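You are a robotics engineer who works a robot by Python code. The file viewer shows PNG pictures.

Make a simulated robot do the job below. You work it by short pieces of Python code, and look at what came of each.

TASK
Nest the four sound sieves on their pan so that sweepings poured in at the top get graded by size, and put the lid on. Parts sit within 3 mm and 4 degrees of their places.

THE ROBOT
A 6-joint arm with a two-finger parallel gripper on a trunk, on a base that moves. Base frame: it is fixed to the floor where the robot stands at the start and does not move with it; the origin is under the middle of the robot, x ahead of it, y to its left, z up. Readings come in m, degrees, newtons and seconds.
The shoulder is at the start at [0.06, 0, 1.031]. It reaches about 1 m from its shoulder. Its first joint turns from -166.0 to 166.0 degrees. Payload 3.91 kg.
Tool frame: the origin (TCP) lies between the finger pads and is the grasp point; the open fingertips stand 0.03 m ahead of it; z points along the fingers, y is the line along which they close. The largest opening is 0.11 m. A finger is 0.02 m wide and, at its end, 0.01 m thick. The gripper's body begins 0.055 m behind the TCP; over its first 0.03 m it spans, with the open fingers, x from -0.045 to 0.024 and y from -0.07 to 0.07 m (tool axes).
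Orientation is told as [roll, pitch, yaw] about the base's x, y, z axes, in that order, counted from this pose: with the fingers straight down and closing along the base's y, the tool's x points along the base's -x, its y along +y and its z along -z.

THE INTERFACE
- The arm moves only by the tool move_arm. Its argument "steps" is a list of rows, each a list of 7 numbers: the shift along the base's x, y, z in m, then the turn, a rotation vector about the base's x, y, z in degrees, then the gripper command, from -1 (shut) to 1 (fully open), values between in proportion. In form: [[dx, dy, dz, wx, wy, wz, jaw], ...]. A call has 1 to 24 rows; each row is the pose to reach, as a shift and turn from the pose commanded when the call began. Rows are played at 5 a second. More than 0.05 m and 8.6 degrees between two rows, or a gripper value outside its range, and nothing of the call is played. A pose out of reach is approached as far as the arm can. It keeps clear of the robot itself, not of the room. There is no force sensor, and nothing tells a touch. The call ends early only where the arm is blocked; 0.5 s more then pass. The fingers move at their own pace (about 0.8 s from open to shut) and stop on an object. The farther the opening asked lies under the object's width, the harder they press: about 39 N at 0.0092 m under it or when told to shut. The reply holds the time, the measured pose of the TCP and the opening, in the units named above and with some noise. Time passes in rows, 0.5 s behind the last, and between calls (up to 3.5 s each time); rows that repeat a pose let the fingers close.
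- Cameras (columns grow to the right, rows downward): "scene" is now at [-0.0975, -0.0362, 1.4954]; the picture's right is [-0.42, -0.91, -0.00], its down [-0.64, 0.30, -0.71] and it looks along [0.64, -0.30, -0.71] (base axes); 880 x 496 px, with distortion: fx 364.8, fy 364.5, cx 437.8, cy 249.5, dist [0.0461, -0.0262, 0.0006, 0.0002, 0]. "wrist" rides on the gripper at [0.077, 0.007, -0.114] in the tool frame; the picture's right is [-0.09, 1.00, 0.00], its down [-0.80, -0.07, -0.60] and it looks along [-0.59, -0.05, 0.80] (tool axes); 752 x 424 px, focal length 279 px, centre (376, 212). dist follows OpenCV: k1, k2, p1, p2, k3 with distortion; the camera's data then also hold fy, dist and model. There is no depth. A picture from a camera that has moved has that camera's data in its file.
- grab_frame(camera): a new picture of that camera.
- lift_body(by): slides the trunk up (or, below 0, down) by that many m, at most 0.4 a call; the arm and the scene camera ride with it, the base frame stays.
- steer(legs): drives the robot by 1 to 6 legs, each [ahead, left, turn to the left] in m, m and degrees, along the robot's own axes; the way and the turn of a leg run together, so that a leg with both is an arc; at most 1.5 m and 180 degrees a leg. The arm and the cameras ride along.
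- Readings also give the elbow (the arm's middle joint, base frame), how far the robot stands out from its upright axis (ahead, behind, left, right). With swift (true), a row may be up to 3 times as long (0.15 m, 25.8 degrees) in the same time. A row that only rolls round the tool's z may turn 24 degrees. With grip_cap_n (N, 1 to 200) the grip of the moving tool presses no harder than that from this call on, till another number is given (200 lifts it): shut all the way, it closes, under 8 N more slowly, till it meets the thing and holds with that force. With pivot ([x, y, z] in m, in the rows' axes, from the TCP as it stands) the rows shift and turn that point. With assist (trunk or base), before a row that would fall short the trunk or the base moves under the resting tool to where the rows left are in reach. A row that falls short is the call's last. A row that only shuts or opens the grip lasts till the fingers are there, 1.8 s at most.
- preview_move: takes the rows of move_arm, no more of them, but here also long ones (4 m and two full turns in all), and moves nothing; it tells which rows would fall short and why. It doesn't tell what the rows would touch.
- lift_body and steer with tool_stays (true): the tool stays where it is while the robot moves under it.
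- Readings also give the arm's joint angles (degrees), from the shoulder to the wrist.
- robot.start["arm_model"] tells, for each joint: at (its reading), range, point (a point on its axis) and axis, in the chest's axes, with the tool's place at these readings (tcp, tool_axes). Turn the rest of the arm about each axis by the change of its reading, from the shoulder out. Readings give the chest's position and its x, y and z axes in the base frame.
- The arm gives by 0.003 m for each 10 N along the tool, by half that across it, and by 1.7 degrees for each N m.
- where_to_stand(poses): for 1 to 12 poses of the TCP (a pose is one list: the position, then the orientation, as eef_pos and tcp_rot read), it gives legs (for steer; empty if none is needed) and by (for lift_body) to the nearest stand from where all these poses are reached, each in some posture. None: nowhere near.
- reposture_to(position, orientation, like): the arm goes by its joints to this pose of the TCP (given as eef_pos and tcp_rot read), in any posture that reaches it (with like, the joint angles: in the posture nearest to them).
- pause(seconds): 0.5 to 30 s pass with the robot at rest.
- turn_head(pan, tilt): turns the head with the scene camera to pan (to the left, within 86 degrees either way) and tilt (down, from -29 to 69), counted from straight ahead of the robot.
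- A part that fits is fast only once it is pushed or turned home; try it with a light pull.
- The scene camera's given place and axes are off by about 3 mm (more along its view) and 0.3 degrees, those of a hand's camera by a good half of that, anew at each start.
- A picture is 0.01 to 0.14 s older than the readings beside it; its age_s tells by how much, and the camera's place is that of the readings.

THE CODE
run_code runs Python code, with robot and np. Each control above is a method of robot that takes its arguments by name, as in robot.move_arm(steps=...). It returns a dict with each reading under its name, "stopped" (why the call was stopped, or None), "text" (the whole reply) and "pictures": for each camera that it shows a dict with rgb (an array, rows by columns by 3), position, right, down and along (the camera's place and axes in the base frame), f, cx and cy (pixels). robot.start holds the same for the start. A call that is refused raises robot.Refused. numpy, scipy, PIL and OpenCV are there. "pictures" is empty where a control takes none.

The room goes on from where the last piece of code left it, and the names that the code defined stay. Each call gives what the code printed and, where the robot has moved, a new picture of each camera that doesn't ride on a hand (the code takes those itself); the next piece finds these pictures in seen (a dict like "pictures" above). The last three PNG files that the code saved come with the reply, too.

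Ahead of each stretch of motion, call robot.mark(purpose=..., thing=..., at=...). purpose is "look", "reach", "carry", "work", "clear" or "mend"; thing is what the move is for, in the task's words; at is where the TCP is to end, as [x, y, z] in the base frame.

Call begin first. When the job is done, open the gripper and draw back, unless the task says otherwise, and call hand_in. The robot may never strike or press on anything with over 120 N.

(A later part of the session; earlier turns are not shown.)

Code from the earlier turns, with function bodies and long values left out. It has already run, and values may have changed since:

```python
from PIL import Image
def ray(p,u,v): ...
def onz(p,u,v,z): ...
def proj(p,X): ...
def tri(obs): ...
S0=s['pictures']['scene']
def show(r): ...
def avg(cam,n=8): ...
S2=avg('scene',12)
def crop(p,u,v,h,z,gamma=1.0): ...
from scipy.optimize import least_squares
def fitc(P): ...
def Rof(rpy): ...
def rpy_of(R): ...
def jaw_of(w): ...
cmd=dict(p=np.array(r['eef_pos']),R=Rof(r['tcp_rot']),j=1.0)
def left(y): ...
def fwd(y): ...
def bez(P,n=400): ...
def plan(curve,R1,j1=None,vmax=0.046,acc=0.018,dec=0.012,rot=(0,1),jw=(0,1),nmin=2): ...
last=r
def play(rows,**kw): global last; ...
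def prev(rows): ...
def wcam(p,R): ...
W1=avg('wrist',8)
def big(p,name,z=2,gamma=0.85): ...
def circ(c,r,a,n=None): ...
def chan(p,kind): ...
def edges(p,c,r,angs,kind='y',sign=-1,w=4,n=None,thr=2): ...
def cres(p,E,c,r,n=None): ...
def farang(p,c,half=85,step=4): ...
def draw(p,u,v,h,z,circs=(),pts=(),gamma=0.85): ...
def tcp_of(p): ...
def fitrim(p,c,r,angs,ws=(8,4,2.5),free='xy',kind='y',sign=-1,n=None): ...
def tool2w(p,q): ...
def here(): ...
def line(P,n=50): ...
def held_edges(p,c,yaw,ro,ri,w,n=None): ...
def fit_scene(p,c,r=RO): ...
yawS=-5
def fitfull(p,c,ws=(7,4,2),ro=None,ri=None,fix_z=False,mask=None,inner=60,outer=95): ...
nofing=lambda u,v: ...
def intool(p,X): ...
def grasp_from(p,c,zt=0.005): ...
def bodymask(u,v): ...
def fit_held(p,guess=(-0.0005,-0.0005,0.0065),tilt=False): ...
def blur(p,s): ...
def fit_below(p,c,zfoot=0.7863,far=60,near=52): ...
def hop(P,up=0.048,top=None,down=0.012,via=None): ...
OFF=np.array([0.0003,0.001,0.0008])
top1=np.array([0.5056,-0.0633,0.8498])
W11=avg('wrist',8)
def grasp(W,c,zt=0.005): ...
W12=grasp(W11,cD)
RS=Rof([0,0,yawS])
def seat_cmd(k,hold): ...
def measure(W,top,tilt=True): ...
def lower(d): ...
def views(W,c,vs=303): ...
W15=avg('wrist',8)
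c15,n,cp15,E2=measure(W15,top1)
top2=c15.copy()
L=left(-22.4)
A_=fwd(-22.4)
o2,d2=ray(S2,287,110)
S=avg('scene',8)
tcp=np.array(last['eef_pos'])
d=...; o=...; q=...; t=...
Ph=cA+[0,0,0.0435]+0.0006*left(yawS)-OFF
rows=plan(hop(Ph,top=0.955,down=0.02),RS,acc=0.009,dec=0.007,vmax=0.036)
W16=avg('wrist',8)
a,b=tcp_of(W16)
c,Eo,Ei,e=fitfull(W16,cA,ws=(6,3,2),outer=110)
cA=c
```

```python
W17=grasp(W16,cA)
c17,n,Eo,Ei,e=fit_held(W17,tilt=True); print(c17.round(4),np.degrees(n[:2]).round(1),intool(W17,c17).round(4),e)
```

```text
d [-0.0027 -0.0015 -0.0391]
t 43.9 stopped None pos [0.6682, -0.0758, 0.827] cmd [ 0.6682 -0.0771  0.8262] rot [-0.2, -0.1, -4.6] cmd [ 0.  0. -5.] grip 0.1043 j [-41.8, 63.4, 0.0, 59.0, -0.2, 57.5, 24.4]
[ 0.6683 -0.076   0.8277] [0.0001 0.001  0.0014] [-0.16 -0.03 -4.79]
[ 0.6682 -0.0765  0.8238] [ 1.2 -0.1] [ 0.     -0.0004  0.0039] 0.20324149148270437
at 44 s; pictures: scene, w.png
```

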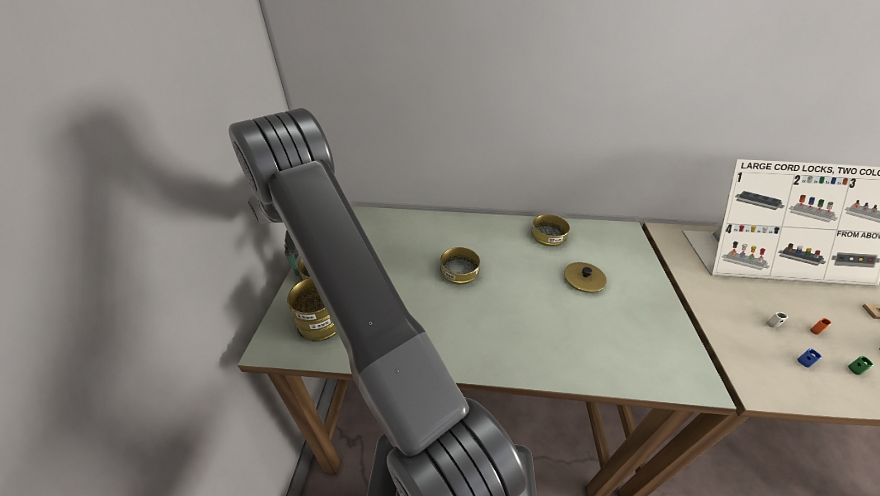

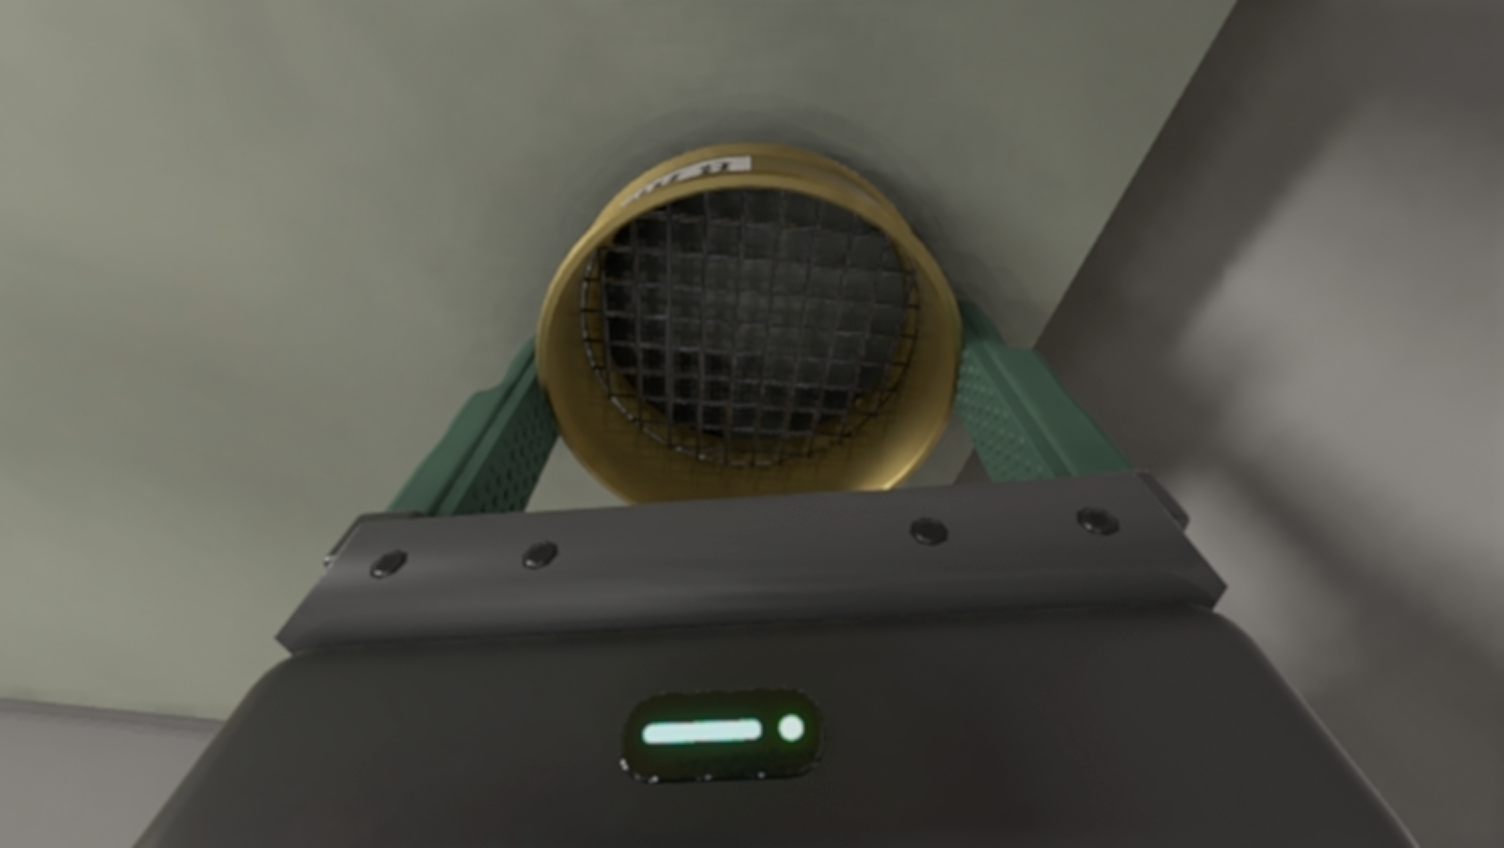

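```python
Ph=seat_cmd(3,intool(W17,c17))+[0.0004,-0.0005,0.015]; print(Ph)
rows=plan(hop(Ph,up=0.08,top=0.972,down=0.008),RS,acc=0.009,dec=0.007,vmax=0.036); print(np.round(np.array(rows)[:,:3]+cmd['p'],3).tolist())
robot.mark(purpose='carry',thing='8 mm sieve onto the 4 mm sieve',at=[0.506,-0.064,0.919])
play(rows)
W18=avg('wrist',8); a,b=tcp_of(W18); print(a.round(4),(a-cmd['p']).round(4),rpy_of(b).round(2))
c18,n,cp18,E2=measure(W18,top2); S=views(W18,c18,295)
```

```text
[ 0.50593826 -0.06477817  0.93309096]
[[0.668, -0.077, 0.835], [0.668, -0.077, 0.851], [0.668, -0.077, 0.877], [0.668, -0.077, 0.91], [0.651, -0.076, 0.938], [0.621, -0.074, 0.953], [0.588, -0.071, 0.96], [0.556, -0.069, 0.961], [0.53, -0.067, 0.958], [0.512, -0.065, 0.951], [0.506, -0.065, 0.94], [0.506, -0.065, 0.933]]
t 46.8 stopped None pos [0.5062, -0.0653, 0.9344] cmd [ 0.5059 -0.0648  0.9331] rot [-0.3, 0.1, -4.7] cmd [ 0.  0. -5.] grip 0.1043 j [-49.3, 38.8, 0.0, 88.5, -0.1, 52.8, 32.0]
[ 0.5055 -0.0661  0.9356] [-0.0004 -0.0013  0.0025] [-0.26  0.04 -4.75]
held [ 0.5054 -0.0665  0.9315] [1.3 0.4] [ 0.0001 -0.0004  0.0041] 0.21
foot of the pan [ 0.506  -0.0653  0.8823] 0.1 foot - held [ 0.0006  0.0012 -0.0492]
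at 47 s; pictures: scene, a.png
```

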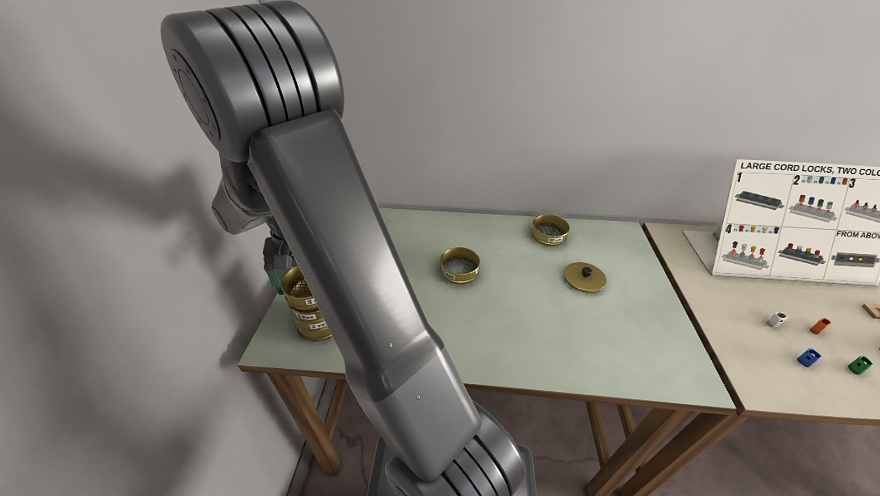

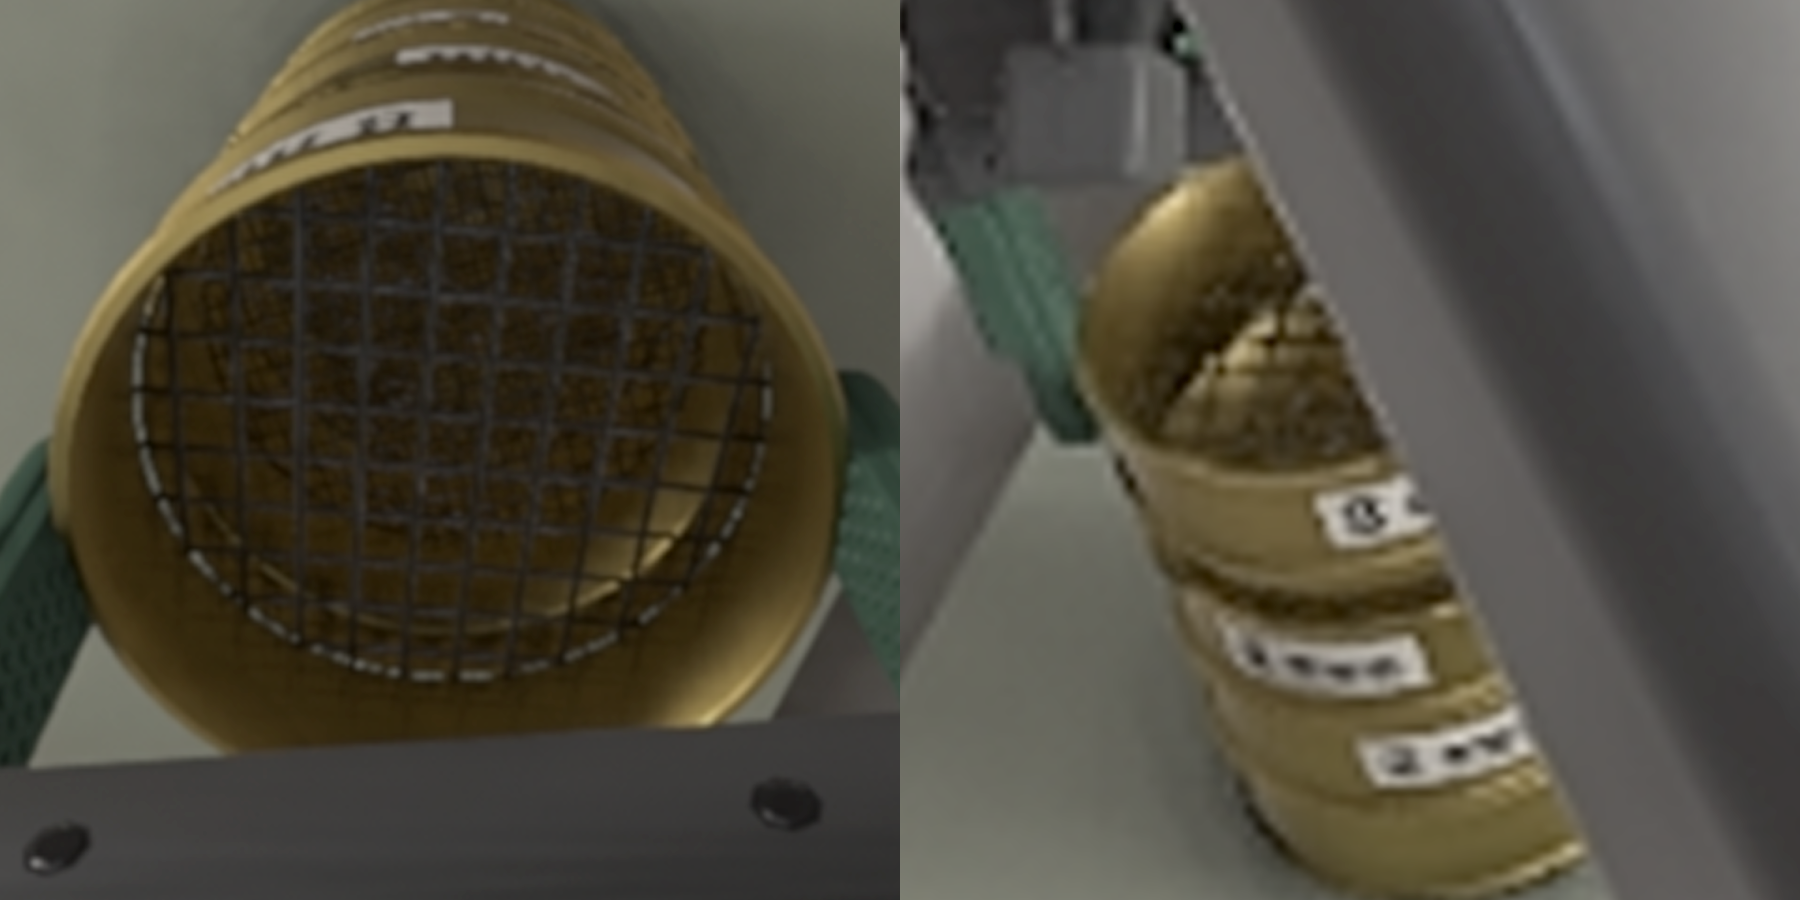

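```python
W19=lower([0.0,0.0002,-0.0153])
c19,n,cp19,E2=measure(W19,top2); S=views(W19,c19,298)
```

```text
t 47.8 stopped None pos [0.5076, -0.0653, 0.918] cmd [ 0.5059 -0.0646  0.9178] rot [-0.3, 0.1, -4.7] cmd [ 0.  0. -5.] grip 0.1043 j [-49.3, 40.5, 0.0, 89.0, -0.1, 50.6, 32.0]
[ 0.5053 -0.0653  0.9182] [-0.0007 -0.0007  0.0004] [-0.12  0.14 -4.75]
held [ 0.5052 -0.0657  0.9141] [1.4 0.2] [ 0.     -0.0004  0.0042] 0.2
foot of the pan [ 0.5048 -0.0644  0.8823] 0.09 foot - held [-0.0004  0.0013 -0.0318]
at 48 s; pictures: scene, a.png
```

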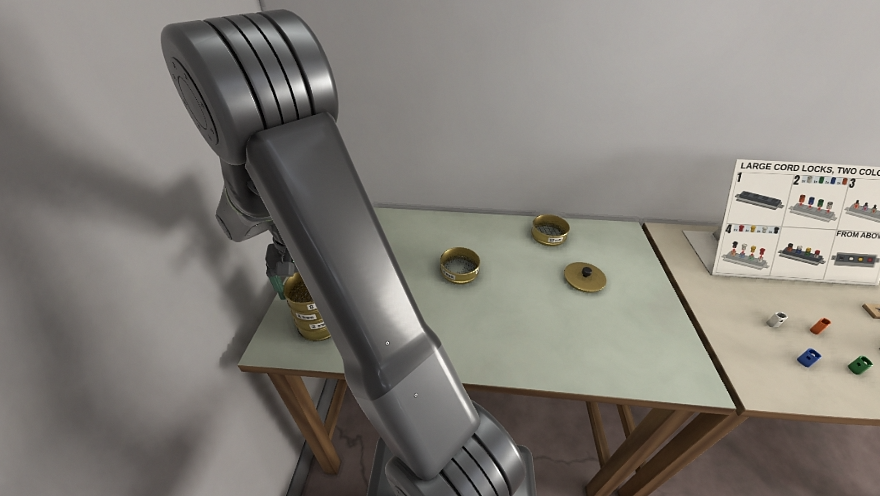

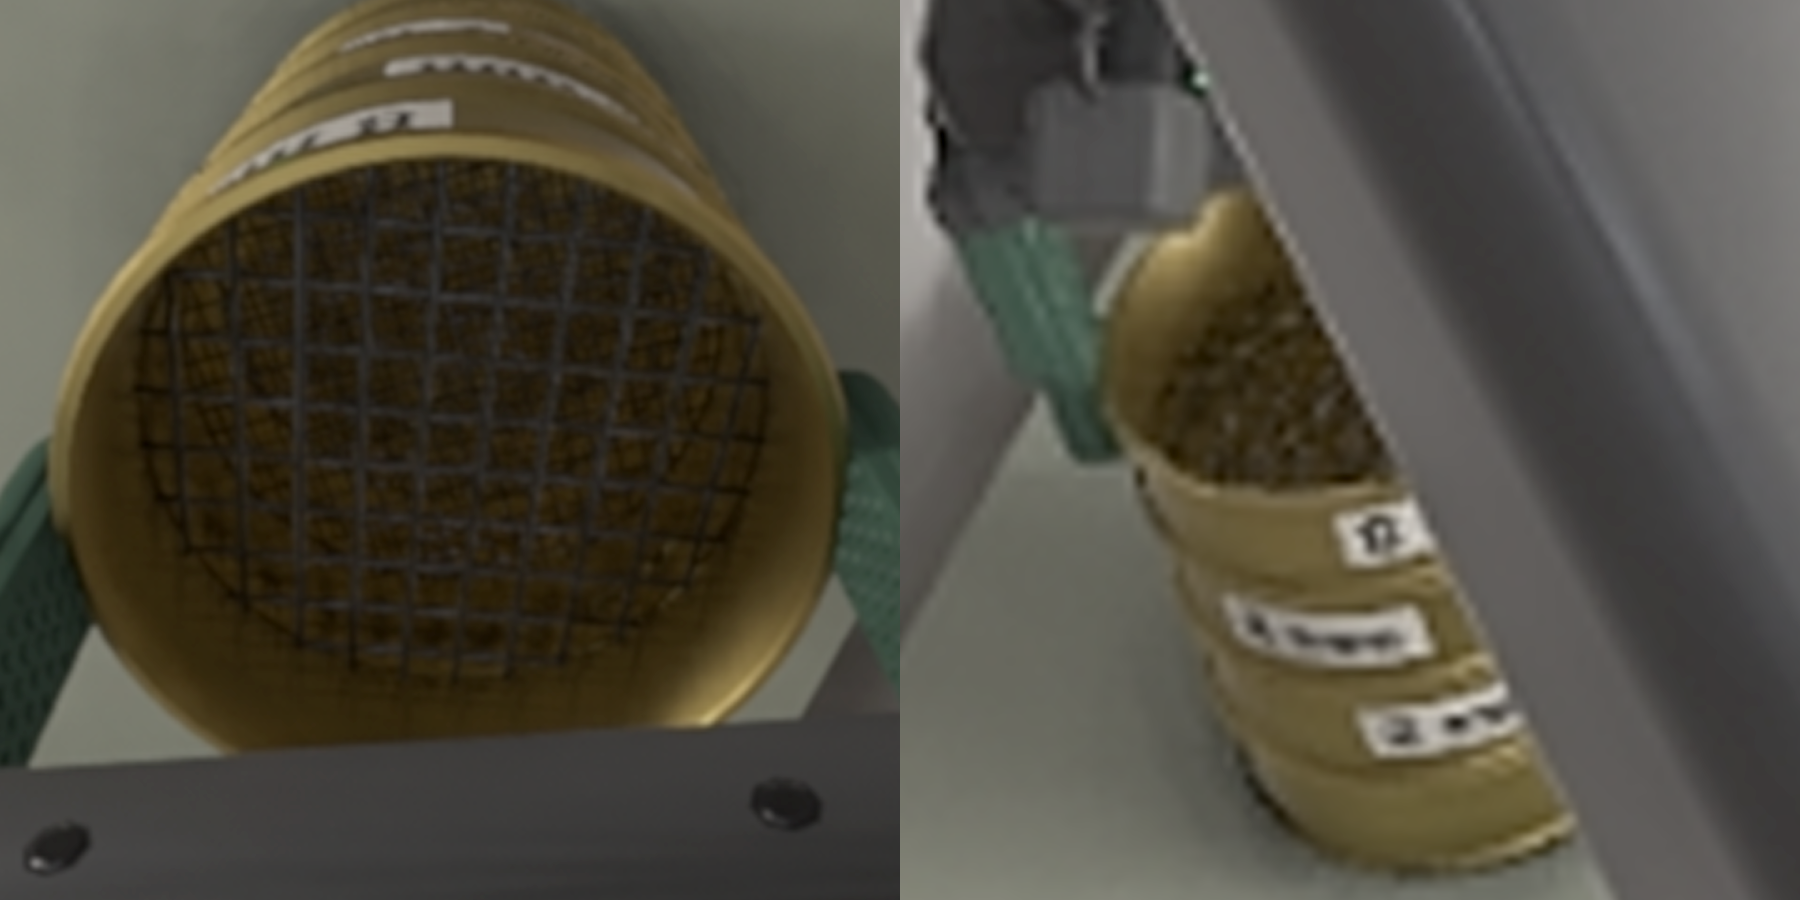

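```python
robot.mark(purpose='clear',thing='8 mm sieve',at=[0.506,-0.065,0.966])
play([[0,0,0,0,0,0,1]])
W20=avg('wrist',8); c20,n,cp20,E2=measure(W20,top2); top3=c20.copy()
cE=np.array([0.6325,-0.7478,0.8228]); yawE=-35
Ph=cE+[0,0,0.0435]+0.0006*left(yawE)-OFF
rows=plan(hop(Ph,top=0.98),Rof([0,0,yawE]),acc=0.009,dec=0.008,rot=(0.12,0.92)); print(np.round(np.array(rows)[:,:3]+cmd['p'],3).tolist()); prev(rows)
q=list(rows[-1]); q[2]-=0.04; prev([rows[-1],q])
for ex in (0.005,0.01,0.015,0.02,0.03):
    q2=list(q); q2[0]+=ex*0.754; q2[1]-=ex*0.657; print(ex,end=' '); prev([q2])
```

```text
t 48.4 stopped None pos [0.5074, -0.0654, 0.9183] cmd [ 0.5059 -0.0646  0.9178] rot [-0.3, 0.1, -4.7] cmd [ 0.  0. -5.] grip 0.1099 j [-49.4, 40.5, 0.0, 88.9, -0.2, 50.7, 32.0]
held [ 0.5049 -0.0658  0.9136] [1.1 0.2] [ 0.     -0.0005  0.0051] 0.2
foot of the pan [ 0.5047 -0.0643  0.8823] 0.1 foot - held [-0.0002  0.0015 -0.0313]
[[0.506, -0.065, 0.926], [0.506, -0.065, 0.944], [0.507, -0.068, 0.968], [0.513, -0.102, 0.971], [0.521, -0.145, 0.972], [0.529, -0.189, 0.972], [0.537, -0.232, 0.972], [0.545, -0.276, 0.971], [0.553, -0.32, 0.97], [0.561, -0.363, 0.968], [0.569, -0.407, 0.965], [0.577, -0.451, 0.962], [0.585, -0.494, 0.958], [0.594, -0.538, 0.954], [0.602, -0.581, 0.948], [0.61, -0.624, 0.94], [0.617, -0.667, 0.93], [0.624, -0.703, 0.919], [0.629, -0.73, 0.905], [0.632, -0.746, 0.888], [0.633, -0.748, 0.873], [0.633, -0.748, 0.865]]
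22 every row is in reach
2 every row is in reach
0.005 1 every row is in reach
0.01 1 would fall short: row 1 (row 1: joint 3 at its end (1 is at the shoulder); short by 0.005 m and 0.0 degrees; no clear posture reaches the last pose from here; it does with the base 0.1 m ahead and 0.0 to the left; it does with the tool turned by [5.0, -30.0, 0.0] degrees about the base axes; with assist the robot looks for a place from which the rows are in reach)
0.015 1 would fall short: row 1 (row 1: joint 3 at its end (1 is at the shoulder); short by 0.012 m and 0.0 degrees; no clear posture reaches the last pose from here; it does with the base 0.1 m ahead and 0.0 to the left; it does with the tool turned by [-17.0, -25.0, 0.0] degrees about the base axes; with assist the robot looks for a place from which the rows are in reach)
0.02 1 would fall short: row 1 (row 1: joint 3 at its end (1 is at the shoulder); short by 0.018 m and 1.0 degrees; no clear posture reaches the last pose from here; it does with the base 0.1 m ahead and 0.0 to the left; it does with the tool turned by [-17.0, -25.0, 0.0] degrees about the base axes; with assist the robot looks for a place from which the rows are in reach)
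0.03 1 would fall short: row 1 (row 1: joint 3 at its end (1 is at the shoulder); short by 0.031 m and 1.0 degrees; no clear posture reaches the last pose from here; it does with the base 0.1 m ahead and 0.0 to the left; it does with the tool turned by [-17.0, -25.0, 0.0] degrees about the base axes; with assist the robot looks for a place from which the rows are in reach)
at 48 s; pictures: scene
```

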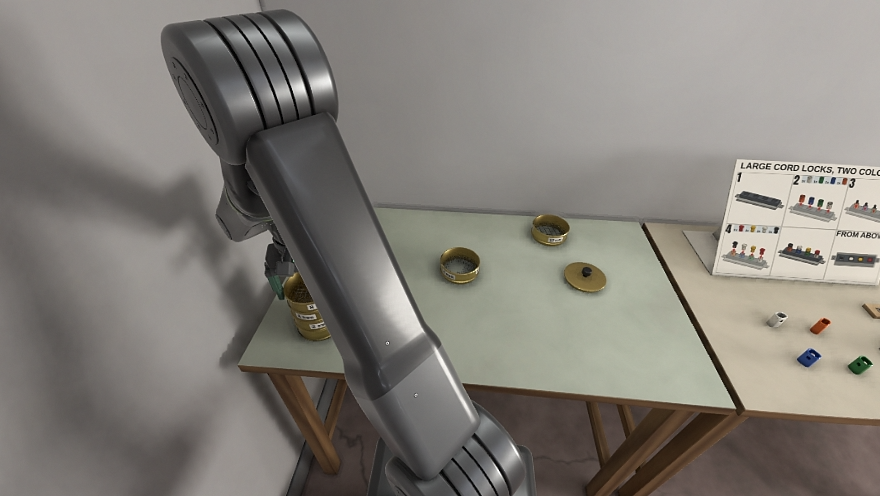

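```python
PITCH=0.0321
cE=np.array([0.6305,-0.7465,0.8228])
Ph=cE+[0,0,0.0435]+0.0006*left(yawE)-OFF
rows=plan(hop(Ph,top=0.98),Rof([0,0,yawE]),acc=0.009,dec=0.007,rot=(0.12,0.92)); prev(rows)
robot.mark(purpose='reach',thing='12 mm sieve',at=[cE[0],cE[1],0.828])
play(rows)
W21=avg('wrist',8); big(W21,'w.png'); a,b=tcp_of(W21); print(a,a-cmd['p'],rpy_of(b))
c,Eo,Ei,e=fitfull(W21,cE,ws=(6,3,2),outer=110); print('E',c.round(4),e,intool(W21,c).round(4)); cE=c
print(last['text'])
```

```text
22 every row is in reach
t 53.9 stopped None pos [0.6323, -0.7441, 0.8651] cmd [ 0.6305 -0.747   0.8655] rot [0.1, 0.2, -34.9] cmd [  0.   0. -35.] grip 0.1099 j [14.3, 82.7, 0.0, 9.5, 0.1, 87.9, -1.5]
[ 0.63090783 -0.74522051  0.86596168] [0.00036369 0.001788   0.00046168] [  0.14113771   0.2399158  -35.0246832 ]
E [ 0.6328 -0.7479  0.8239] 0.24902287765289816 [-0.0033 -0.0012  0.042 ]
time: 53.9
eef_pos: [0.6323, -0.7441, 0.8651]
tcp_rot: [0.1, 0.2, -34.9]
grip_width: 0.1099
joint angles: [14.3, 82.7, 0.0, 9.5, 0.1, 87.9, -1.5]
elbow: [0.3808, -0.4767, 1.1364]
joints allow a turn about the tool's z of: [170.0, -170.0]
trunk travel left (down, up): [-0.446, 0.094]
robot x, y, heading: [-0.012, -0.2064, -22.4]
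stands out: [0.854, 0.28, 0.28, 0.326]
chest position: [-0.0108, -0.2102, 1.0312]
chest axes: [[0.9264, -0.3766, -0.0023], [0.3766, 0.9264, 0.0007], [0.0018, -0.0015, 1.0]]
head pan, tilt: [4.9, 42.0]
at 54 s; pictures: scene, w.png
```

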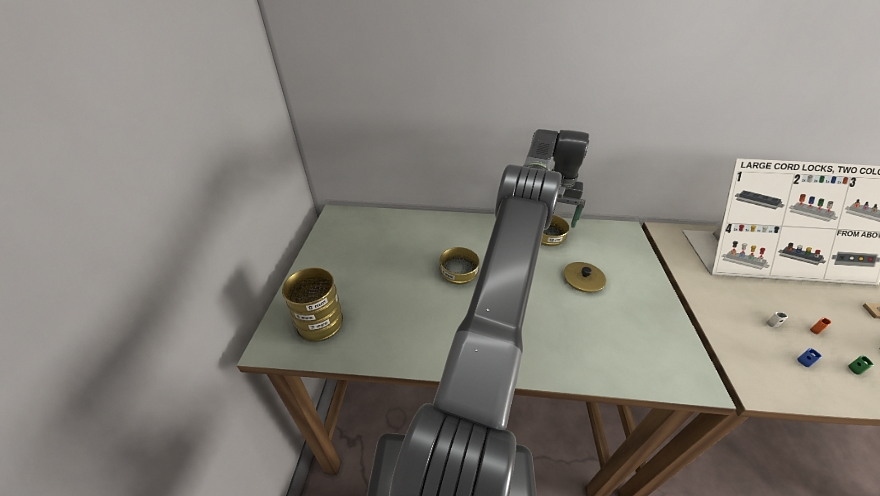

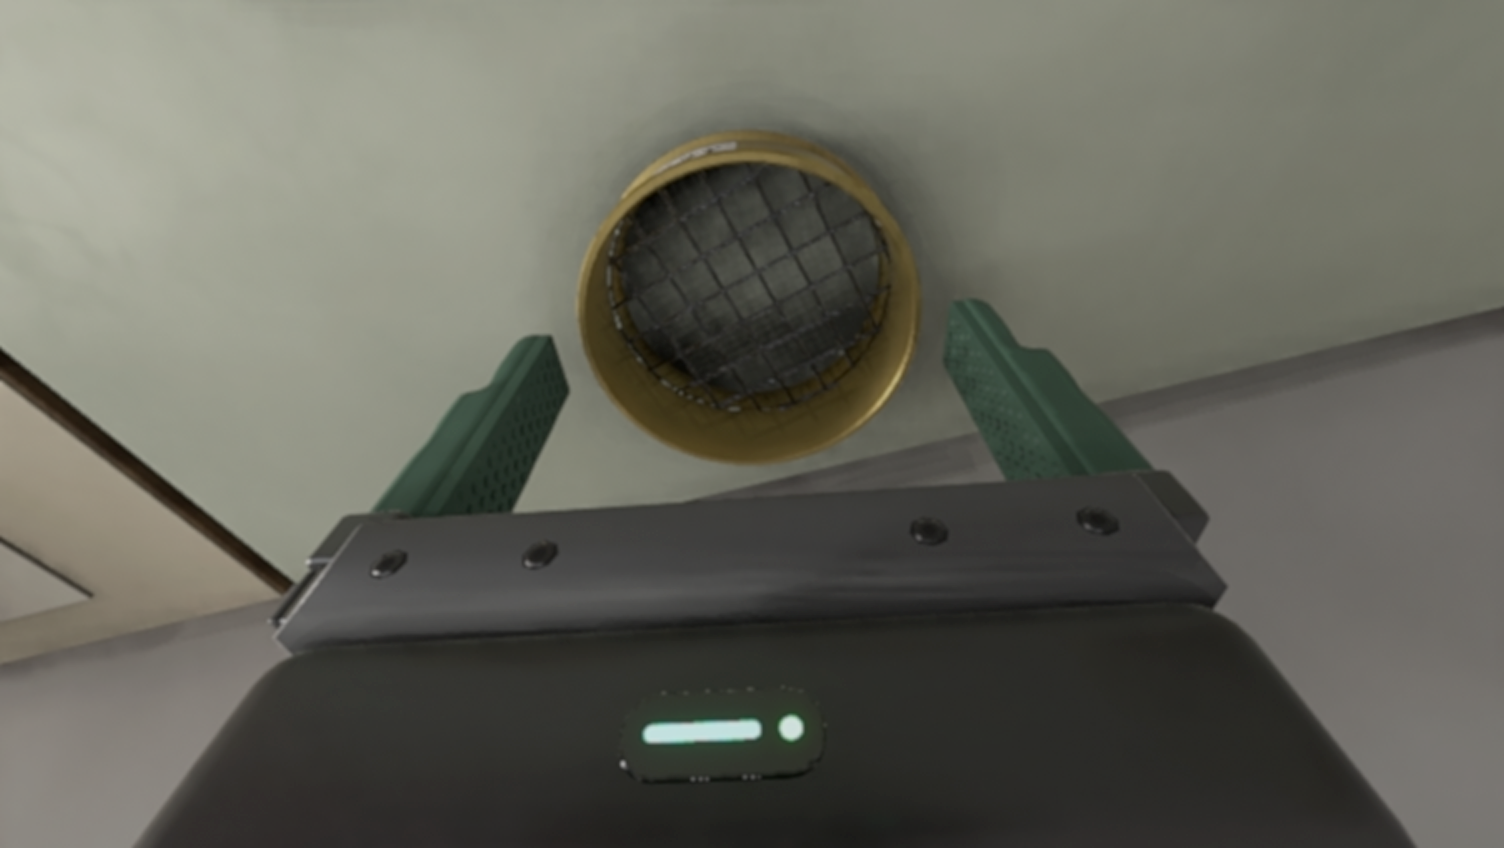

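```python
cEg=cE-0.001*fwd(yawE)
d=grasp_from(W21,cEg); t=robot.preview_move(steps=[[float(d[0]),float(d[1]),-0.005,0,0,0,1],[*map(float,d),0,0,0,1]])['text']; print(t)
assert 'every row' in t
W22=grasp(W21,cEg)
c22,n,Eo,Ei,e=fit_held(W22,tilt=True); print(c22.round(4),np.degrees(n[:2]).round(1),intool(W22,c22).round(4),e)
```

```text
every row is in reach
d [ 0.001  -0.0013 -0.037 ]
t 56.3 stopped None pos [0.6326, -0.7478, 0.8285] cmd [ 0.6316 -0.7483  0.8285] rot [0.1, 0.3, -34.9] cmd [  0.   0. -35.] grip 0.1056 j [14.3, 85.8, 0.0, 8.6, 0.1, 85.9, -1.5]
[ 0.6312 -0.7471  0.8291] [-0.0003  0.0012  0.0007] [  0.18   0.34 -34.97]
[ 0.6321 -0.7483  0.8238] [ 1.3 -0.5] [-0.0014 -0.0005  0.0054] 0.26438858651645936
at 56 s; pictures: scene, w.png
```

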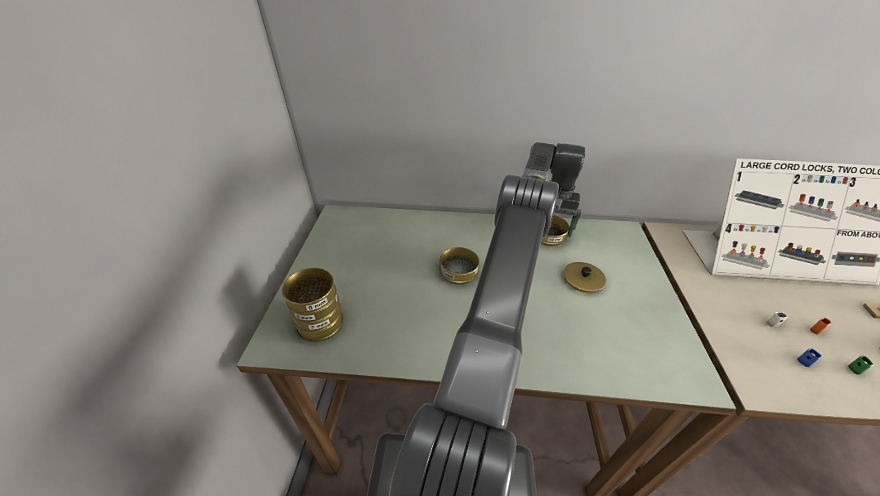

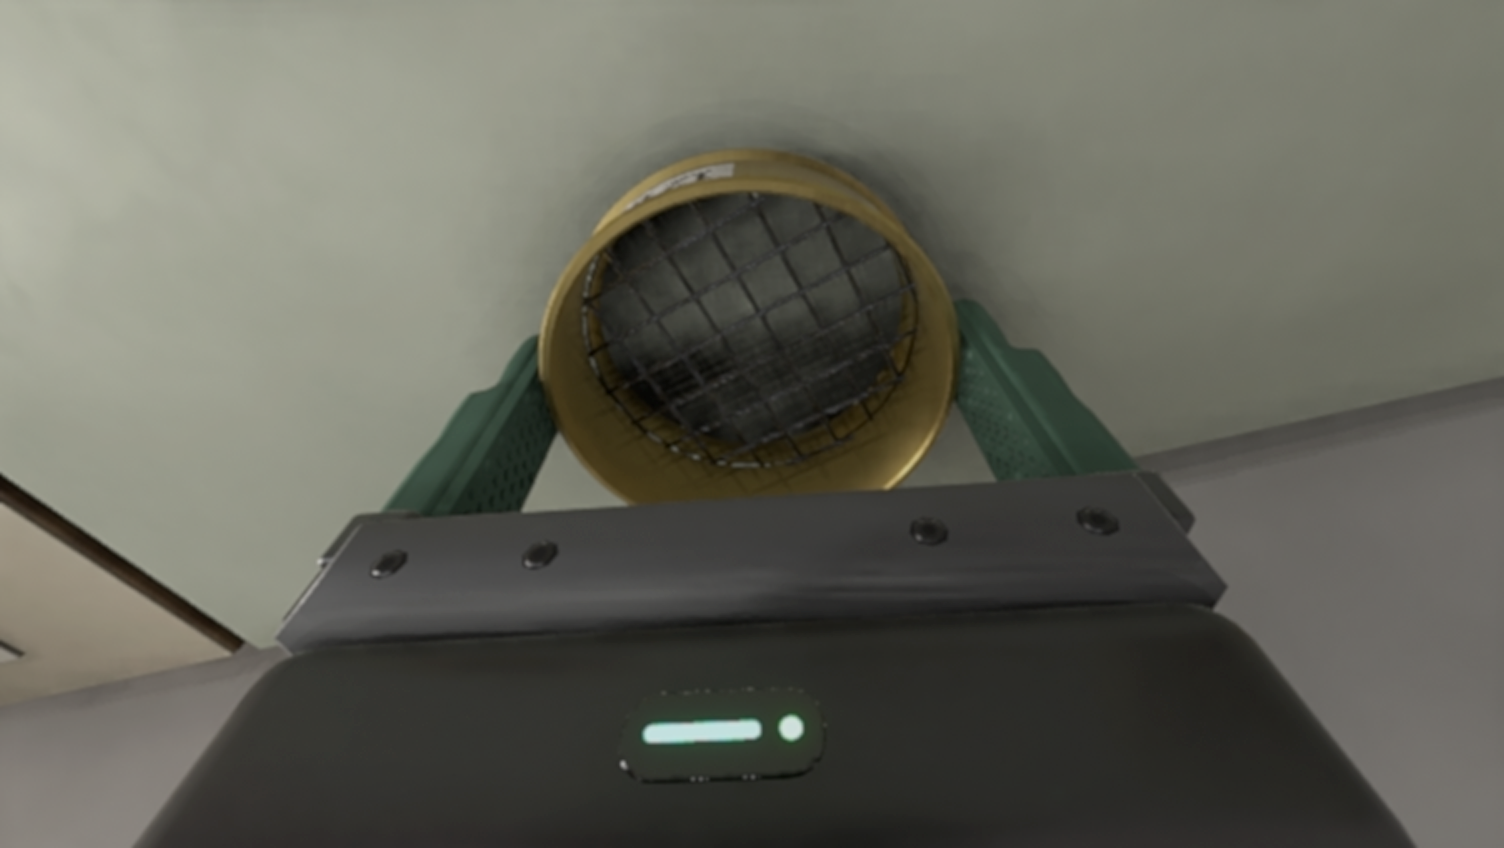

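```python
Ph=seat_cmd(4,intool(W22,c22))+[0.0003,-0.0003,0.015]; print(Ph)
rows=plan(hop(Ph,up=0.03,top=1.01,down=0.008),RS,acc=0.009,dec=0.007,rot=(0.08,0.9)); print(np.round(np.array(rows)[:,:3]+cmd['p'],3).tolist())
t=robot.preview_move(steps=[[float(x) for x in q] for q in rows])['text']; print(t); assert 'every row' in t
robot.mark(purpose='carry',thing='12 mm sieve onto the 8 mm sieve',at=[0.505,-0.064,0.951])
play(rows)
W23=avg('wrist',8); a,b=tcp_of(W23); print(a.round(4),(a-cmd['p']).round(4),rpy_of(b).round(2))
c23,n,cp23,E2=measure(W23,top3); S=views(W23,c23,290)
```

```text
[ 0.50441654 -0.0643968   0.96585431]
[[0.632, -0.748, 0.837], [0.632, -0.748, 0.855], [0.631, -0.743, 0.881], [0.626, -0.72, 0.908], [0.619, -0.682, 0.93], [0.611, -0.64, 0.946], [0.603, -0.597, 0.958], [0.595, -0.553, 0.967], [0.587, -0.509, 0.975], [0.579, -0.464, 0.981], [0.57, -0.42, 0.985], [0.562, -0.375, 0.989], [0.554, -0.33, 0.991], [0.546, -0.286, 0.993], [0.537, -0.241, 0.994], [0.529, -0.196, 0.993], [0.521, -0.155, 0.992], [0.515, -0.121, 0.989], [0.51, -0.094, 0.986], [0.506, -0.074, 0.981], [0.504, -0.064, 0.973], [0.504, -0.064, 0.966]]
every row is in reach
t 61.8 stopped None pos [0.5044, -0.0645, 0.9672] cmd [ 0.5044 -0.0644  0.9659] rot [-0.1, 0.4, -4.8] cmd [ 0.  0. -5.] grip 0.1056 j [-49.4, 35.7, 0.0, 87.0, 0.1, 57.5, 32.0]
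[ 0.5049 -0.0649  0.967 ] [ 0.0005 -0.0005  0.0011] [-0.22  0.33 -4.87]
held [ 0.5063 -0.0654  0.9618] [0.9 0.5] [-0.0014 -0.0004  0.0051] 0.2
foot of the pan [ 0.5066 -0.0646  0.9136] 0.1 foot - held [ 0.0003  0.0008 -0.0482]
at 62 s; pictures: scene, a.png
```

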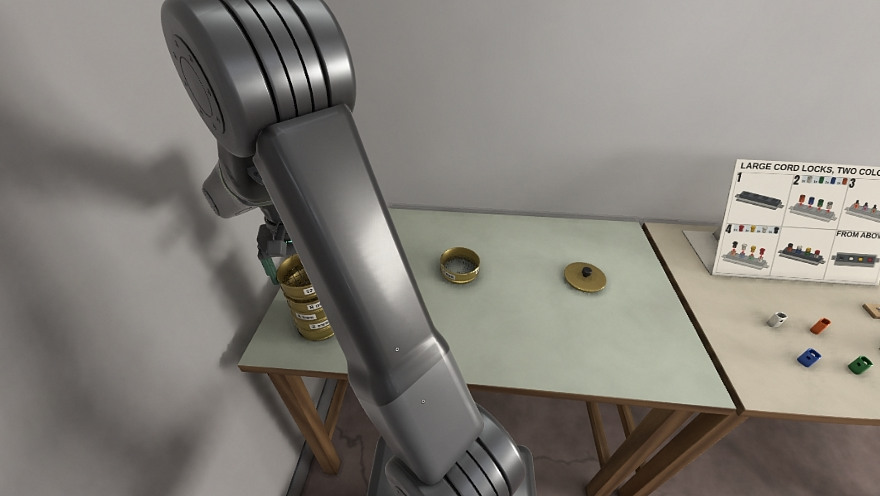

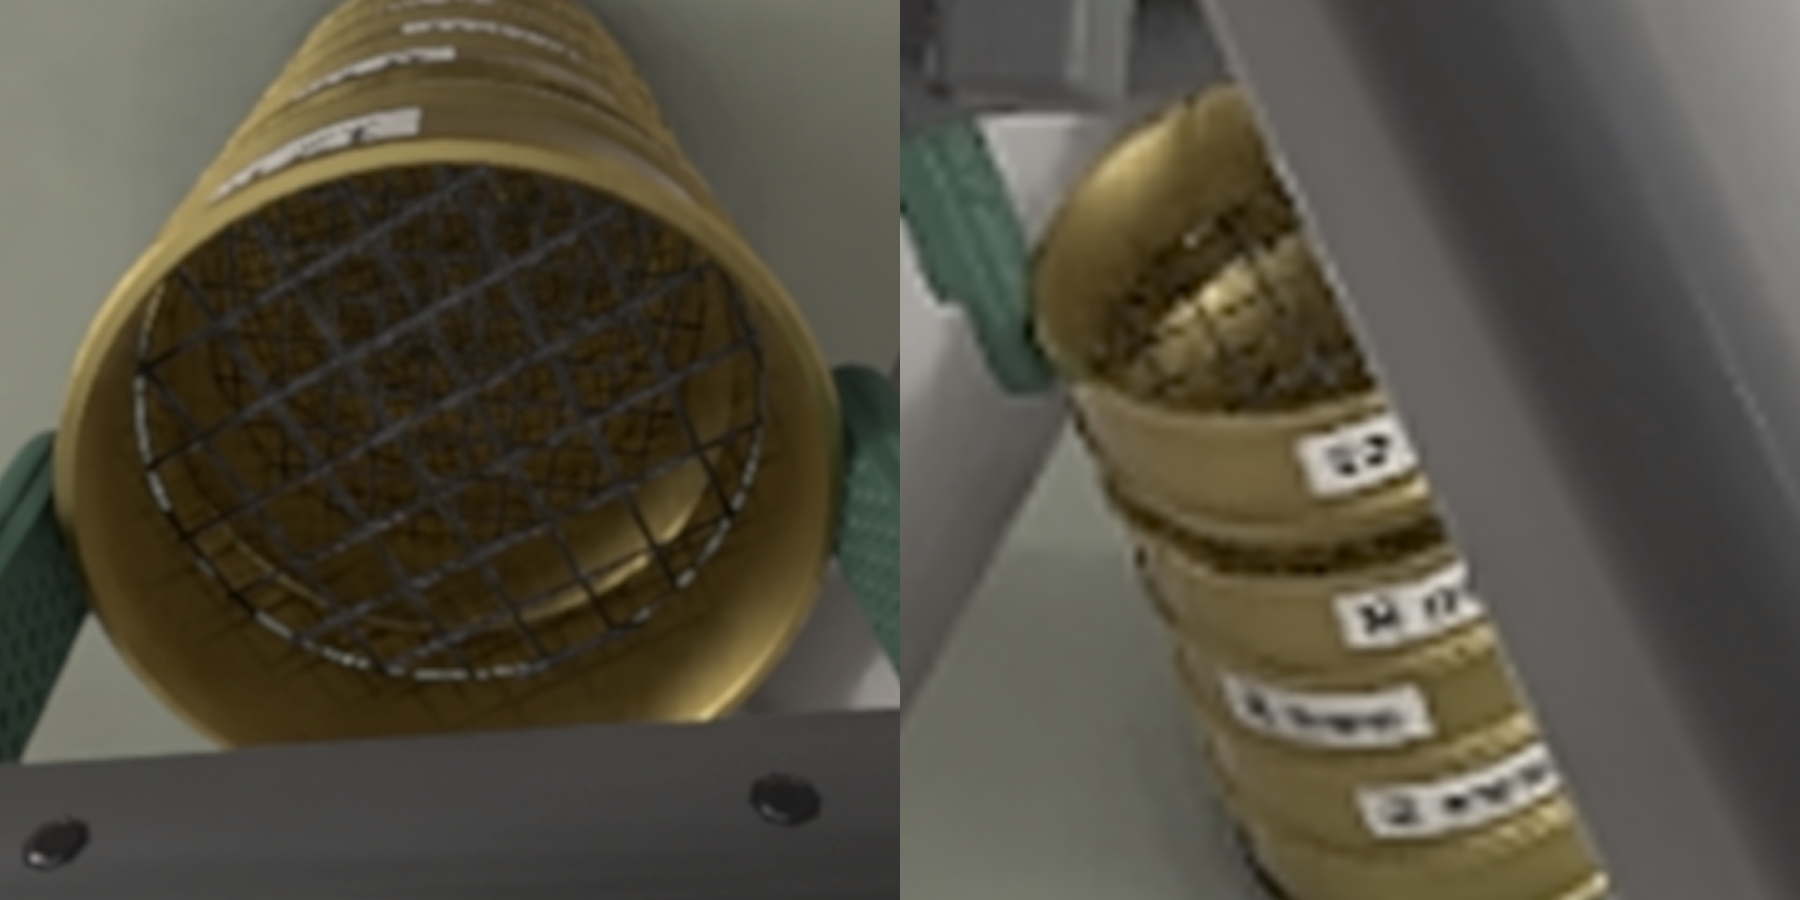

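```python
W24=lower([0.0,0.0,-0.0160])
c24,n,cp24,E2=measure(W24,top3); S=views(W24,c24,293)
```

```text
t 63.0 stopped None pos [0.5043, -0.0642, 0.9513] cmd [ 0.5044 -0.0644  0.9499] rot [-0.2, 0.4, -4.8] cmd [ 0.  0. -5.] grip 0.1056 j [-49.5, 37.2, 0.0, 87.7, 0.0, 55.3, 32.2]
[ 0.5043 -0.063   0.9515] [-0.0001  0.0014  0.0016] [-0.27  0.27 -4.95]
held [ 0.5057 -0.0635  0.9463] [0.9 0.6] [-0.0014 -0.0004  0.0051] 0.21
foot of the pan [ 0.506  -0.0637  0.9136] 0.09 foot - held [ 0.0003 -0.0002 -0.0327]
at 63 s; pictures: scene, a.png
```

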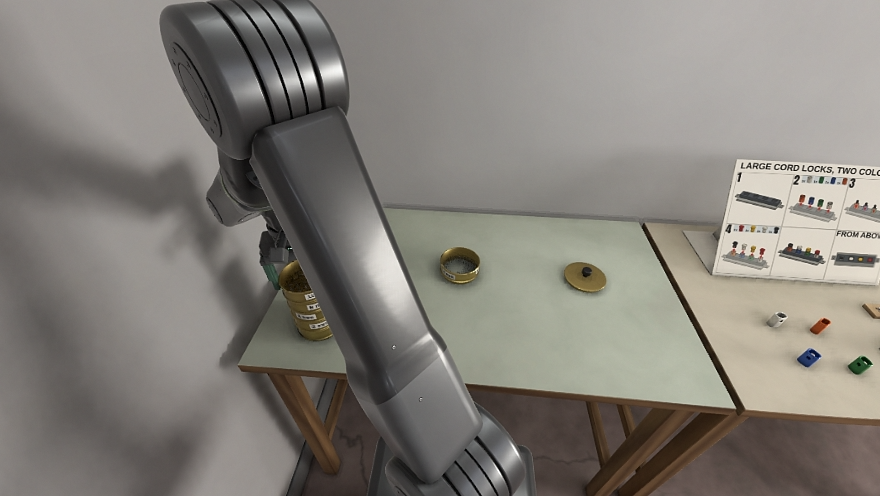

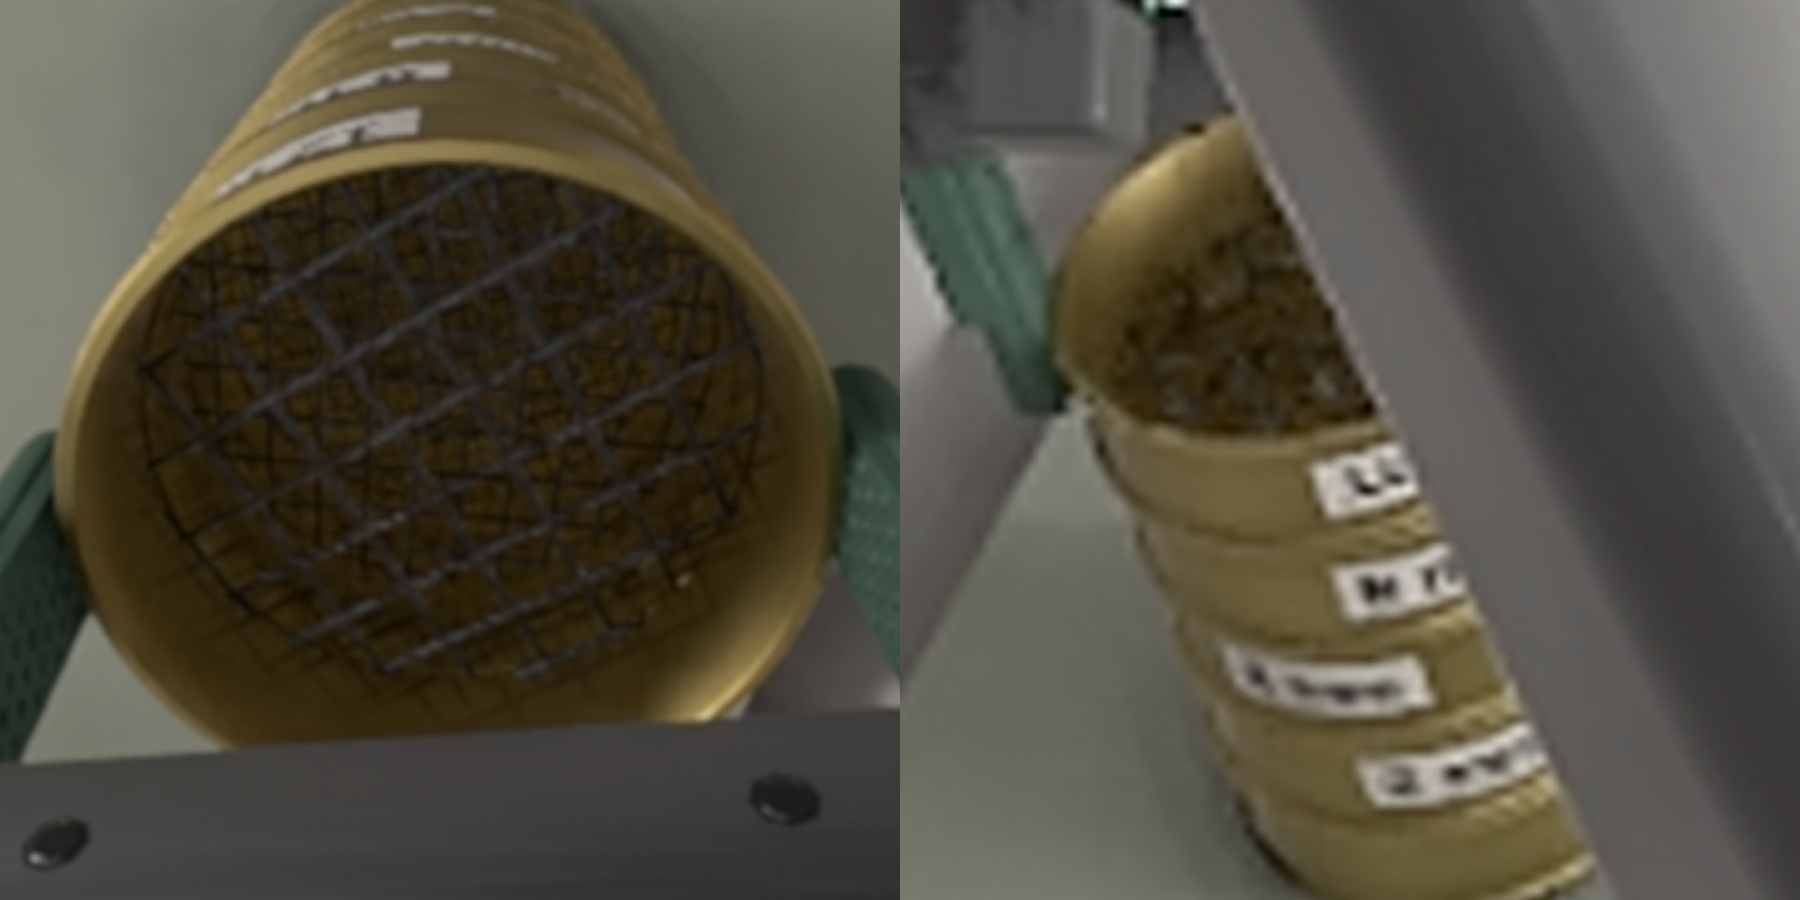

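```python
robot.mark(purpose='clear',thing='12 mm sieve',at=[0.505,-0.064,0.998])
play([[0,0,0,0,0,0,1]])
W25=avg('wrist',8); c25,n,cp25,E2=measure(W25,top3); top4=c25.copy()
cl=np.array([0.445,-0.743,0.793]); rl=0.053
msk={id(W1):lambda u,v:True,id(W11):lambda u,v:u<185+(255-v)*0.8,id(W12):lambda u,v:u<160+(285-v)*0.75}
for w in (6,4,2):
    ob=[]
    for p in (W1,W11,W12):
        E=edges(p,cl,rl,farang(p,cl,100,3),'y',-1,w=w,thr=4); E=E[[msk[id(p)](*e) for e in E]]; ob.append((p,E))
    f=least_squares(lambda x:np.concatenate([cres(p,E,x[:3],x[3]) for p,E in ob]),[*cl,rl],loss='cauchy',f_scale=.5,x_scale=.001); cl=f.x[:3]; rl=f.x[3]
    print(f.x.round(4),np.std(f.fun))
t=[]
for p,E in ob:
    u,v=proj(p,cl)[0]; t.append(draw(p,u,v,80,4,[(cl,rl),([*cl[:2],0.818],0.011),([*cl[:2],0.806],0.011)],[E],gamma=0.6))
Image.fromarray(np.hstack(t)).save('a.png')
Image.fromarray(np.hstack([crop(W11,163,218,30,12,0.5),crop(W12,135,258,30,12,0.5)])).save('b.png')
```

```text
t 64.1 stopped None pos [0.5045, -0.0645, 0.9509] cmd [ 0.5044 -0.0644  0.9499] rot [-0.1, 0.3, -4.9] cmd [ 0.  0. -5.] grip 0.1102 j [-49.5, 37.3, 0.0, 87.7, 0.0, 55.4, 32.1]
held [ 0.5054 -0.0639  0.9455] [1.  0.2] [-0.0009 -0.0004  0.0055] 0.23
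foot of the pan [ 0.506  -0.0638  0.9136] 0.1 foot - held [ 0.0005  0.     -0.0319]
[ 0.4458 -0.7469  0.7932  0.0527] 0.8242548467608813
[ 0.4458 -0.7468  0.7932  0.0528] 0.6564966940521929
[ 0.4458 -0.7468  0.7932  0.0528] 0.5201962444819155
at 64 s; pictures: scene, a.png, b.png
```

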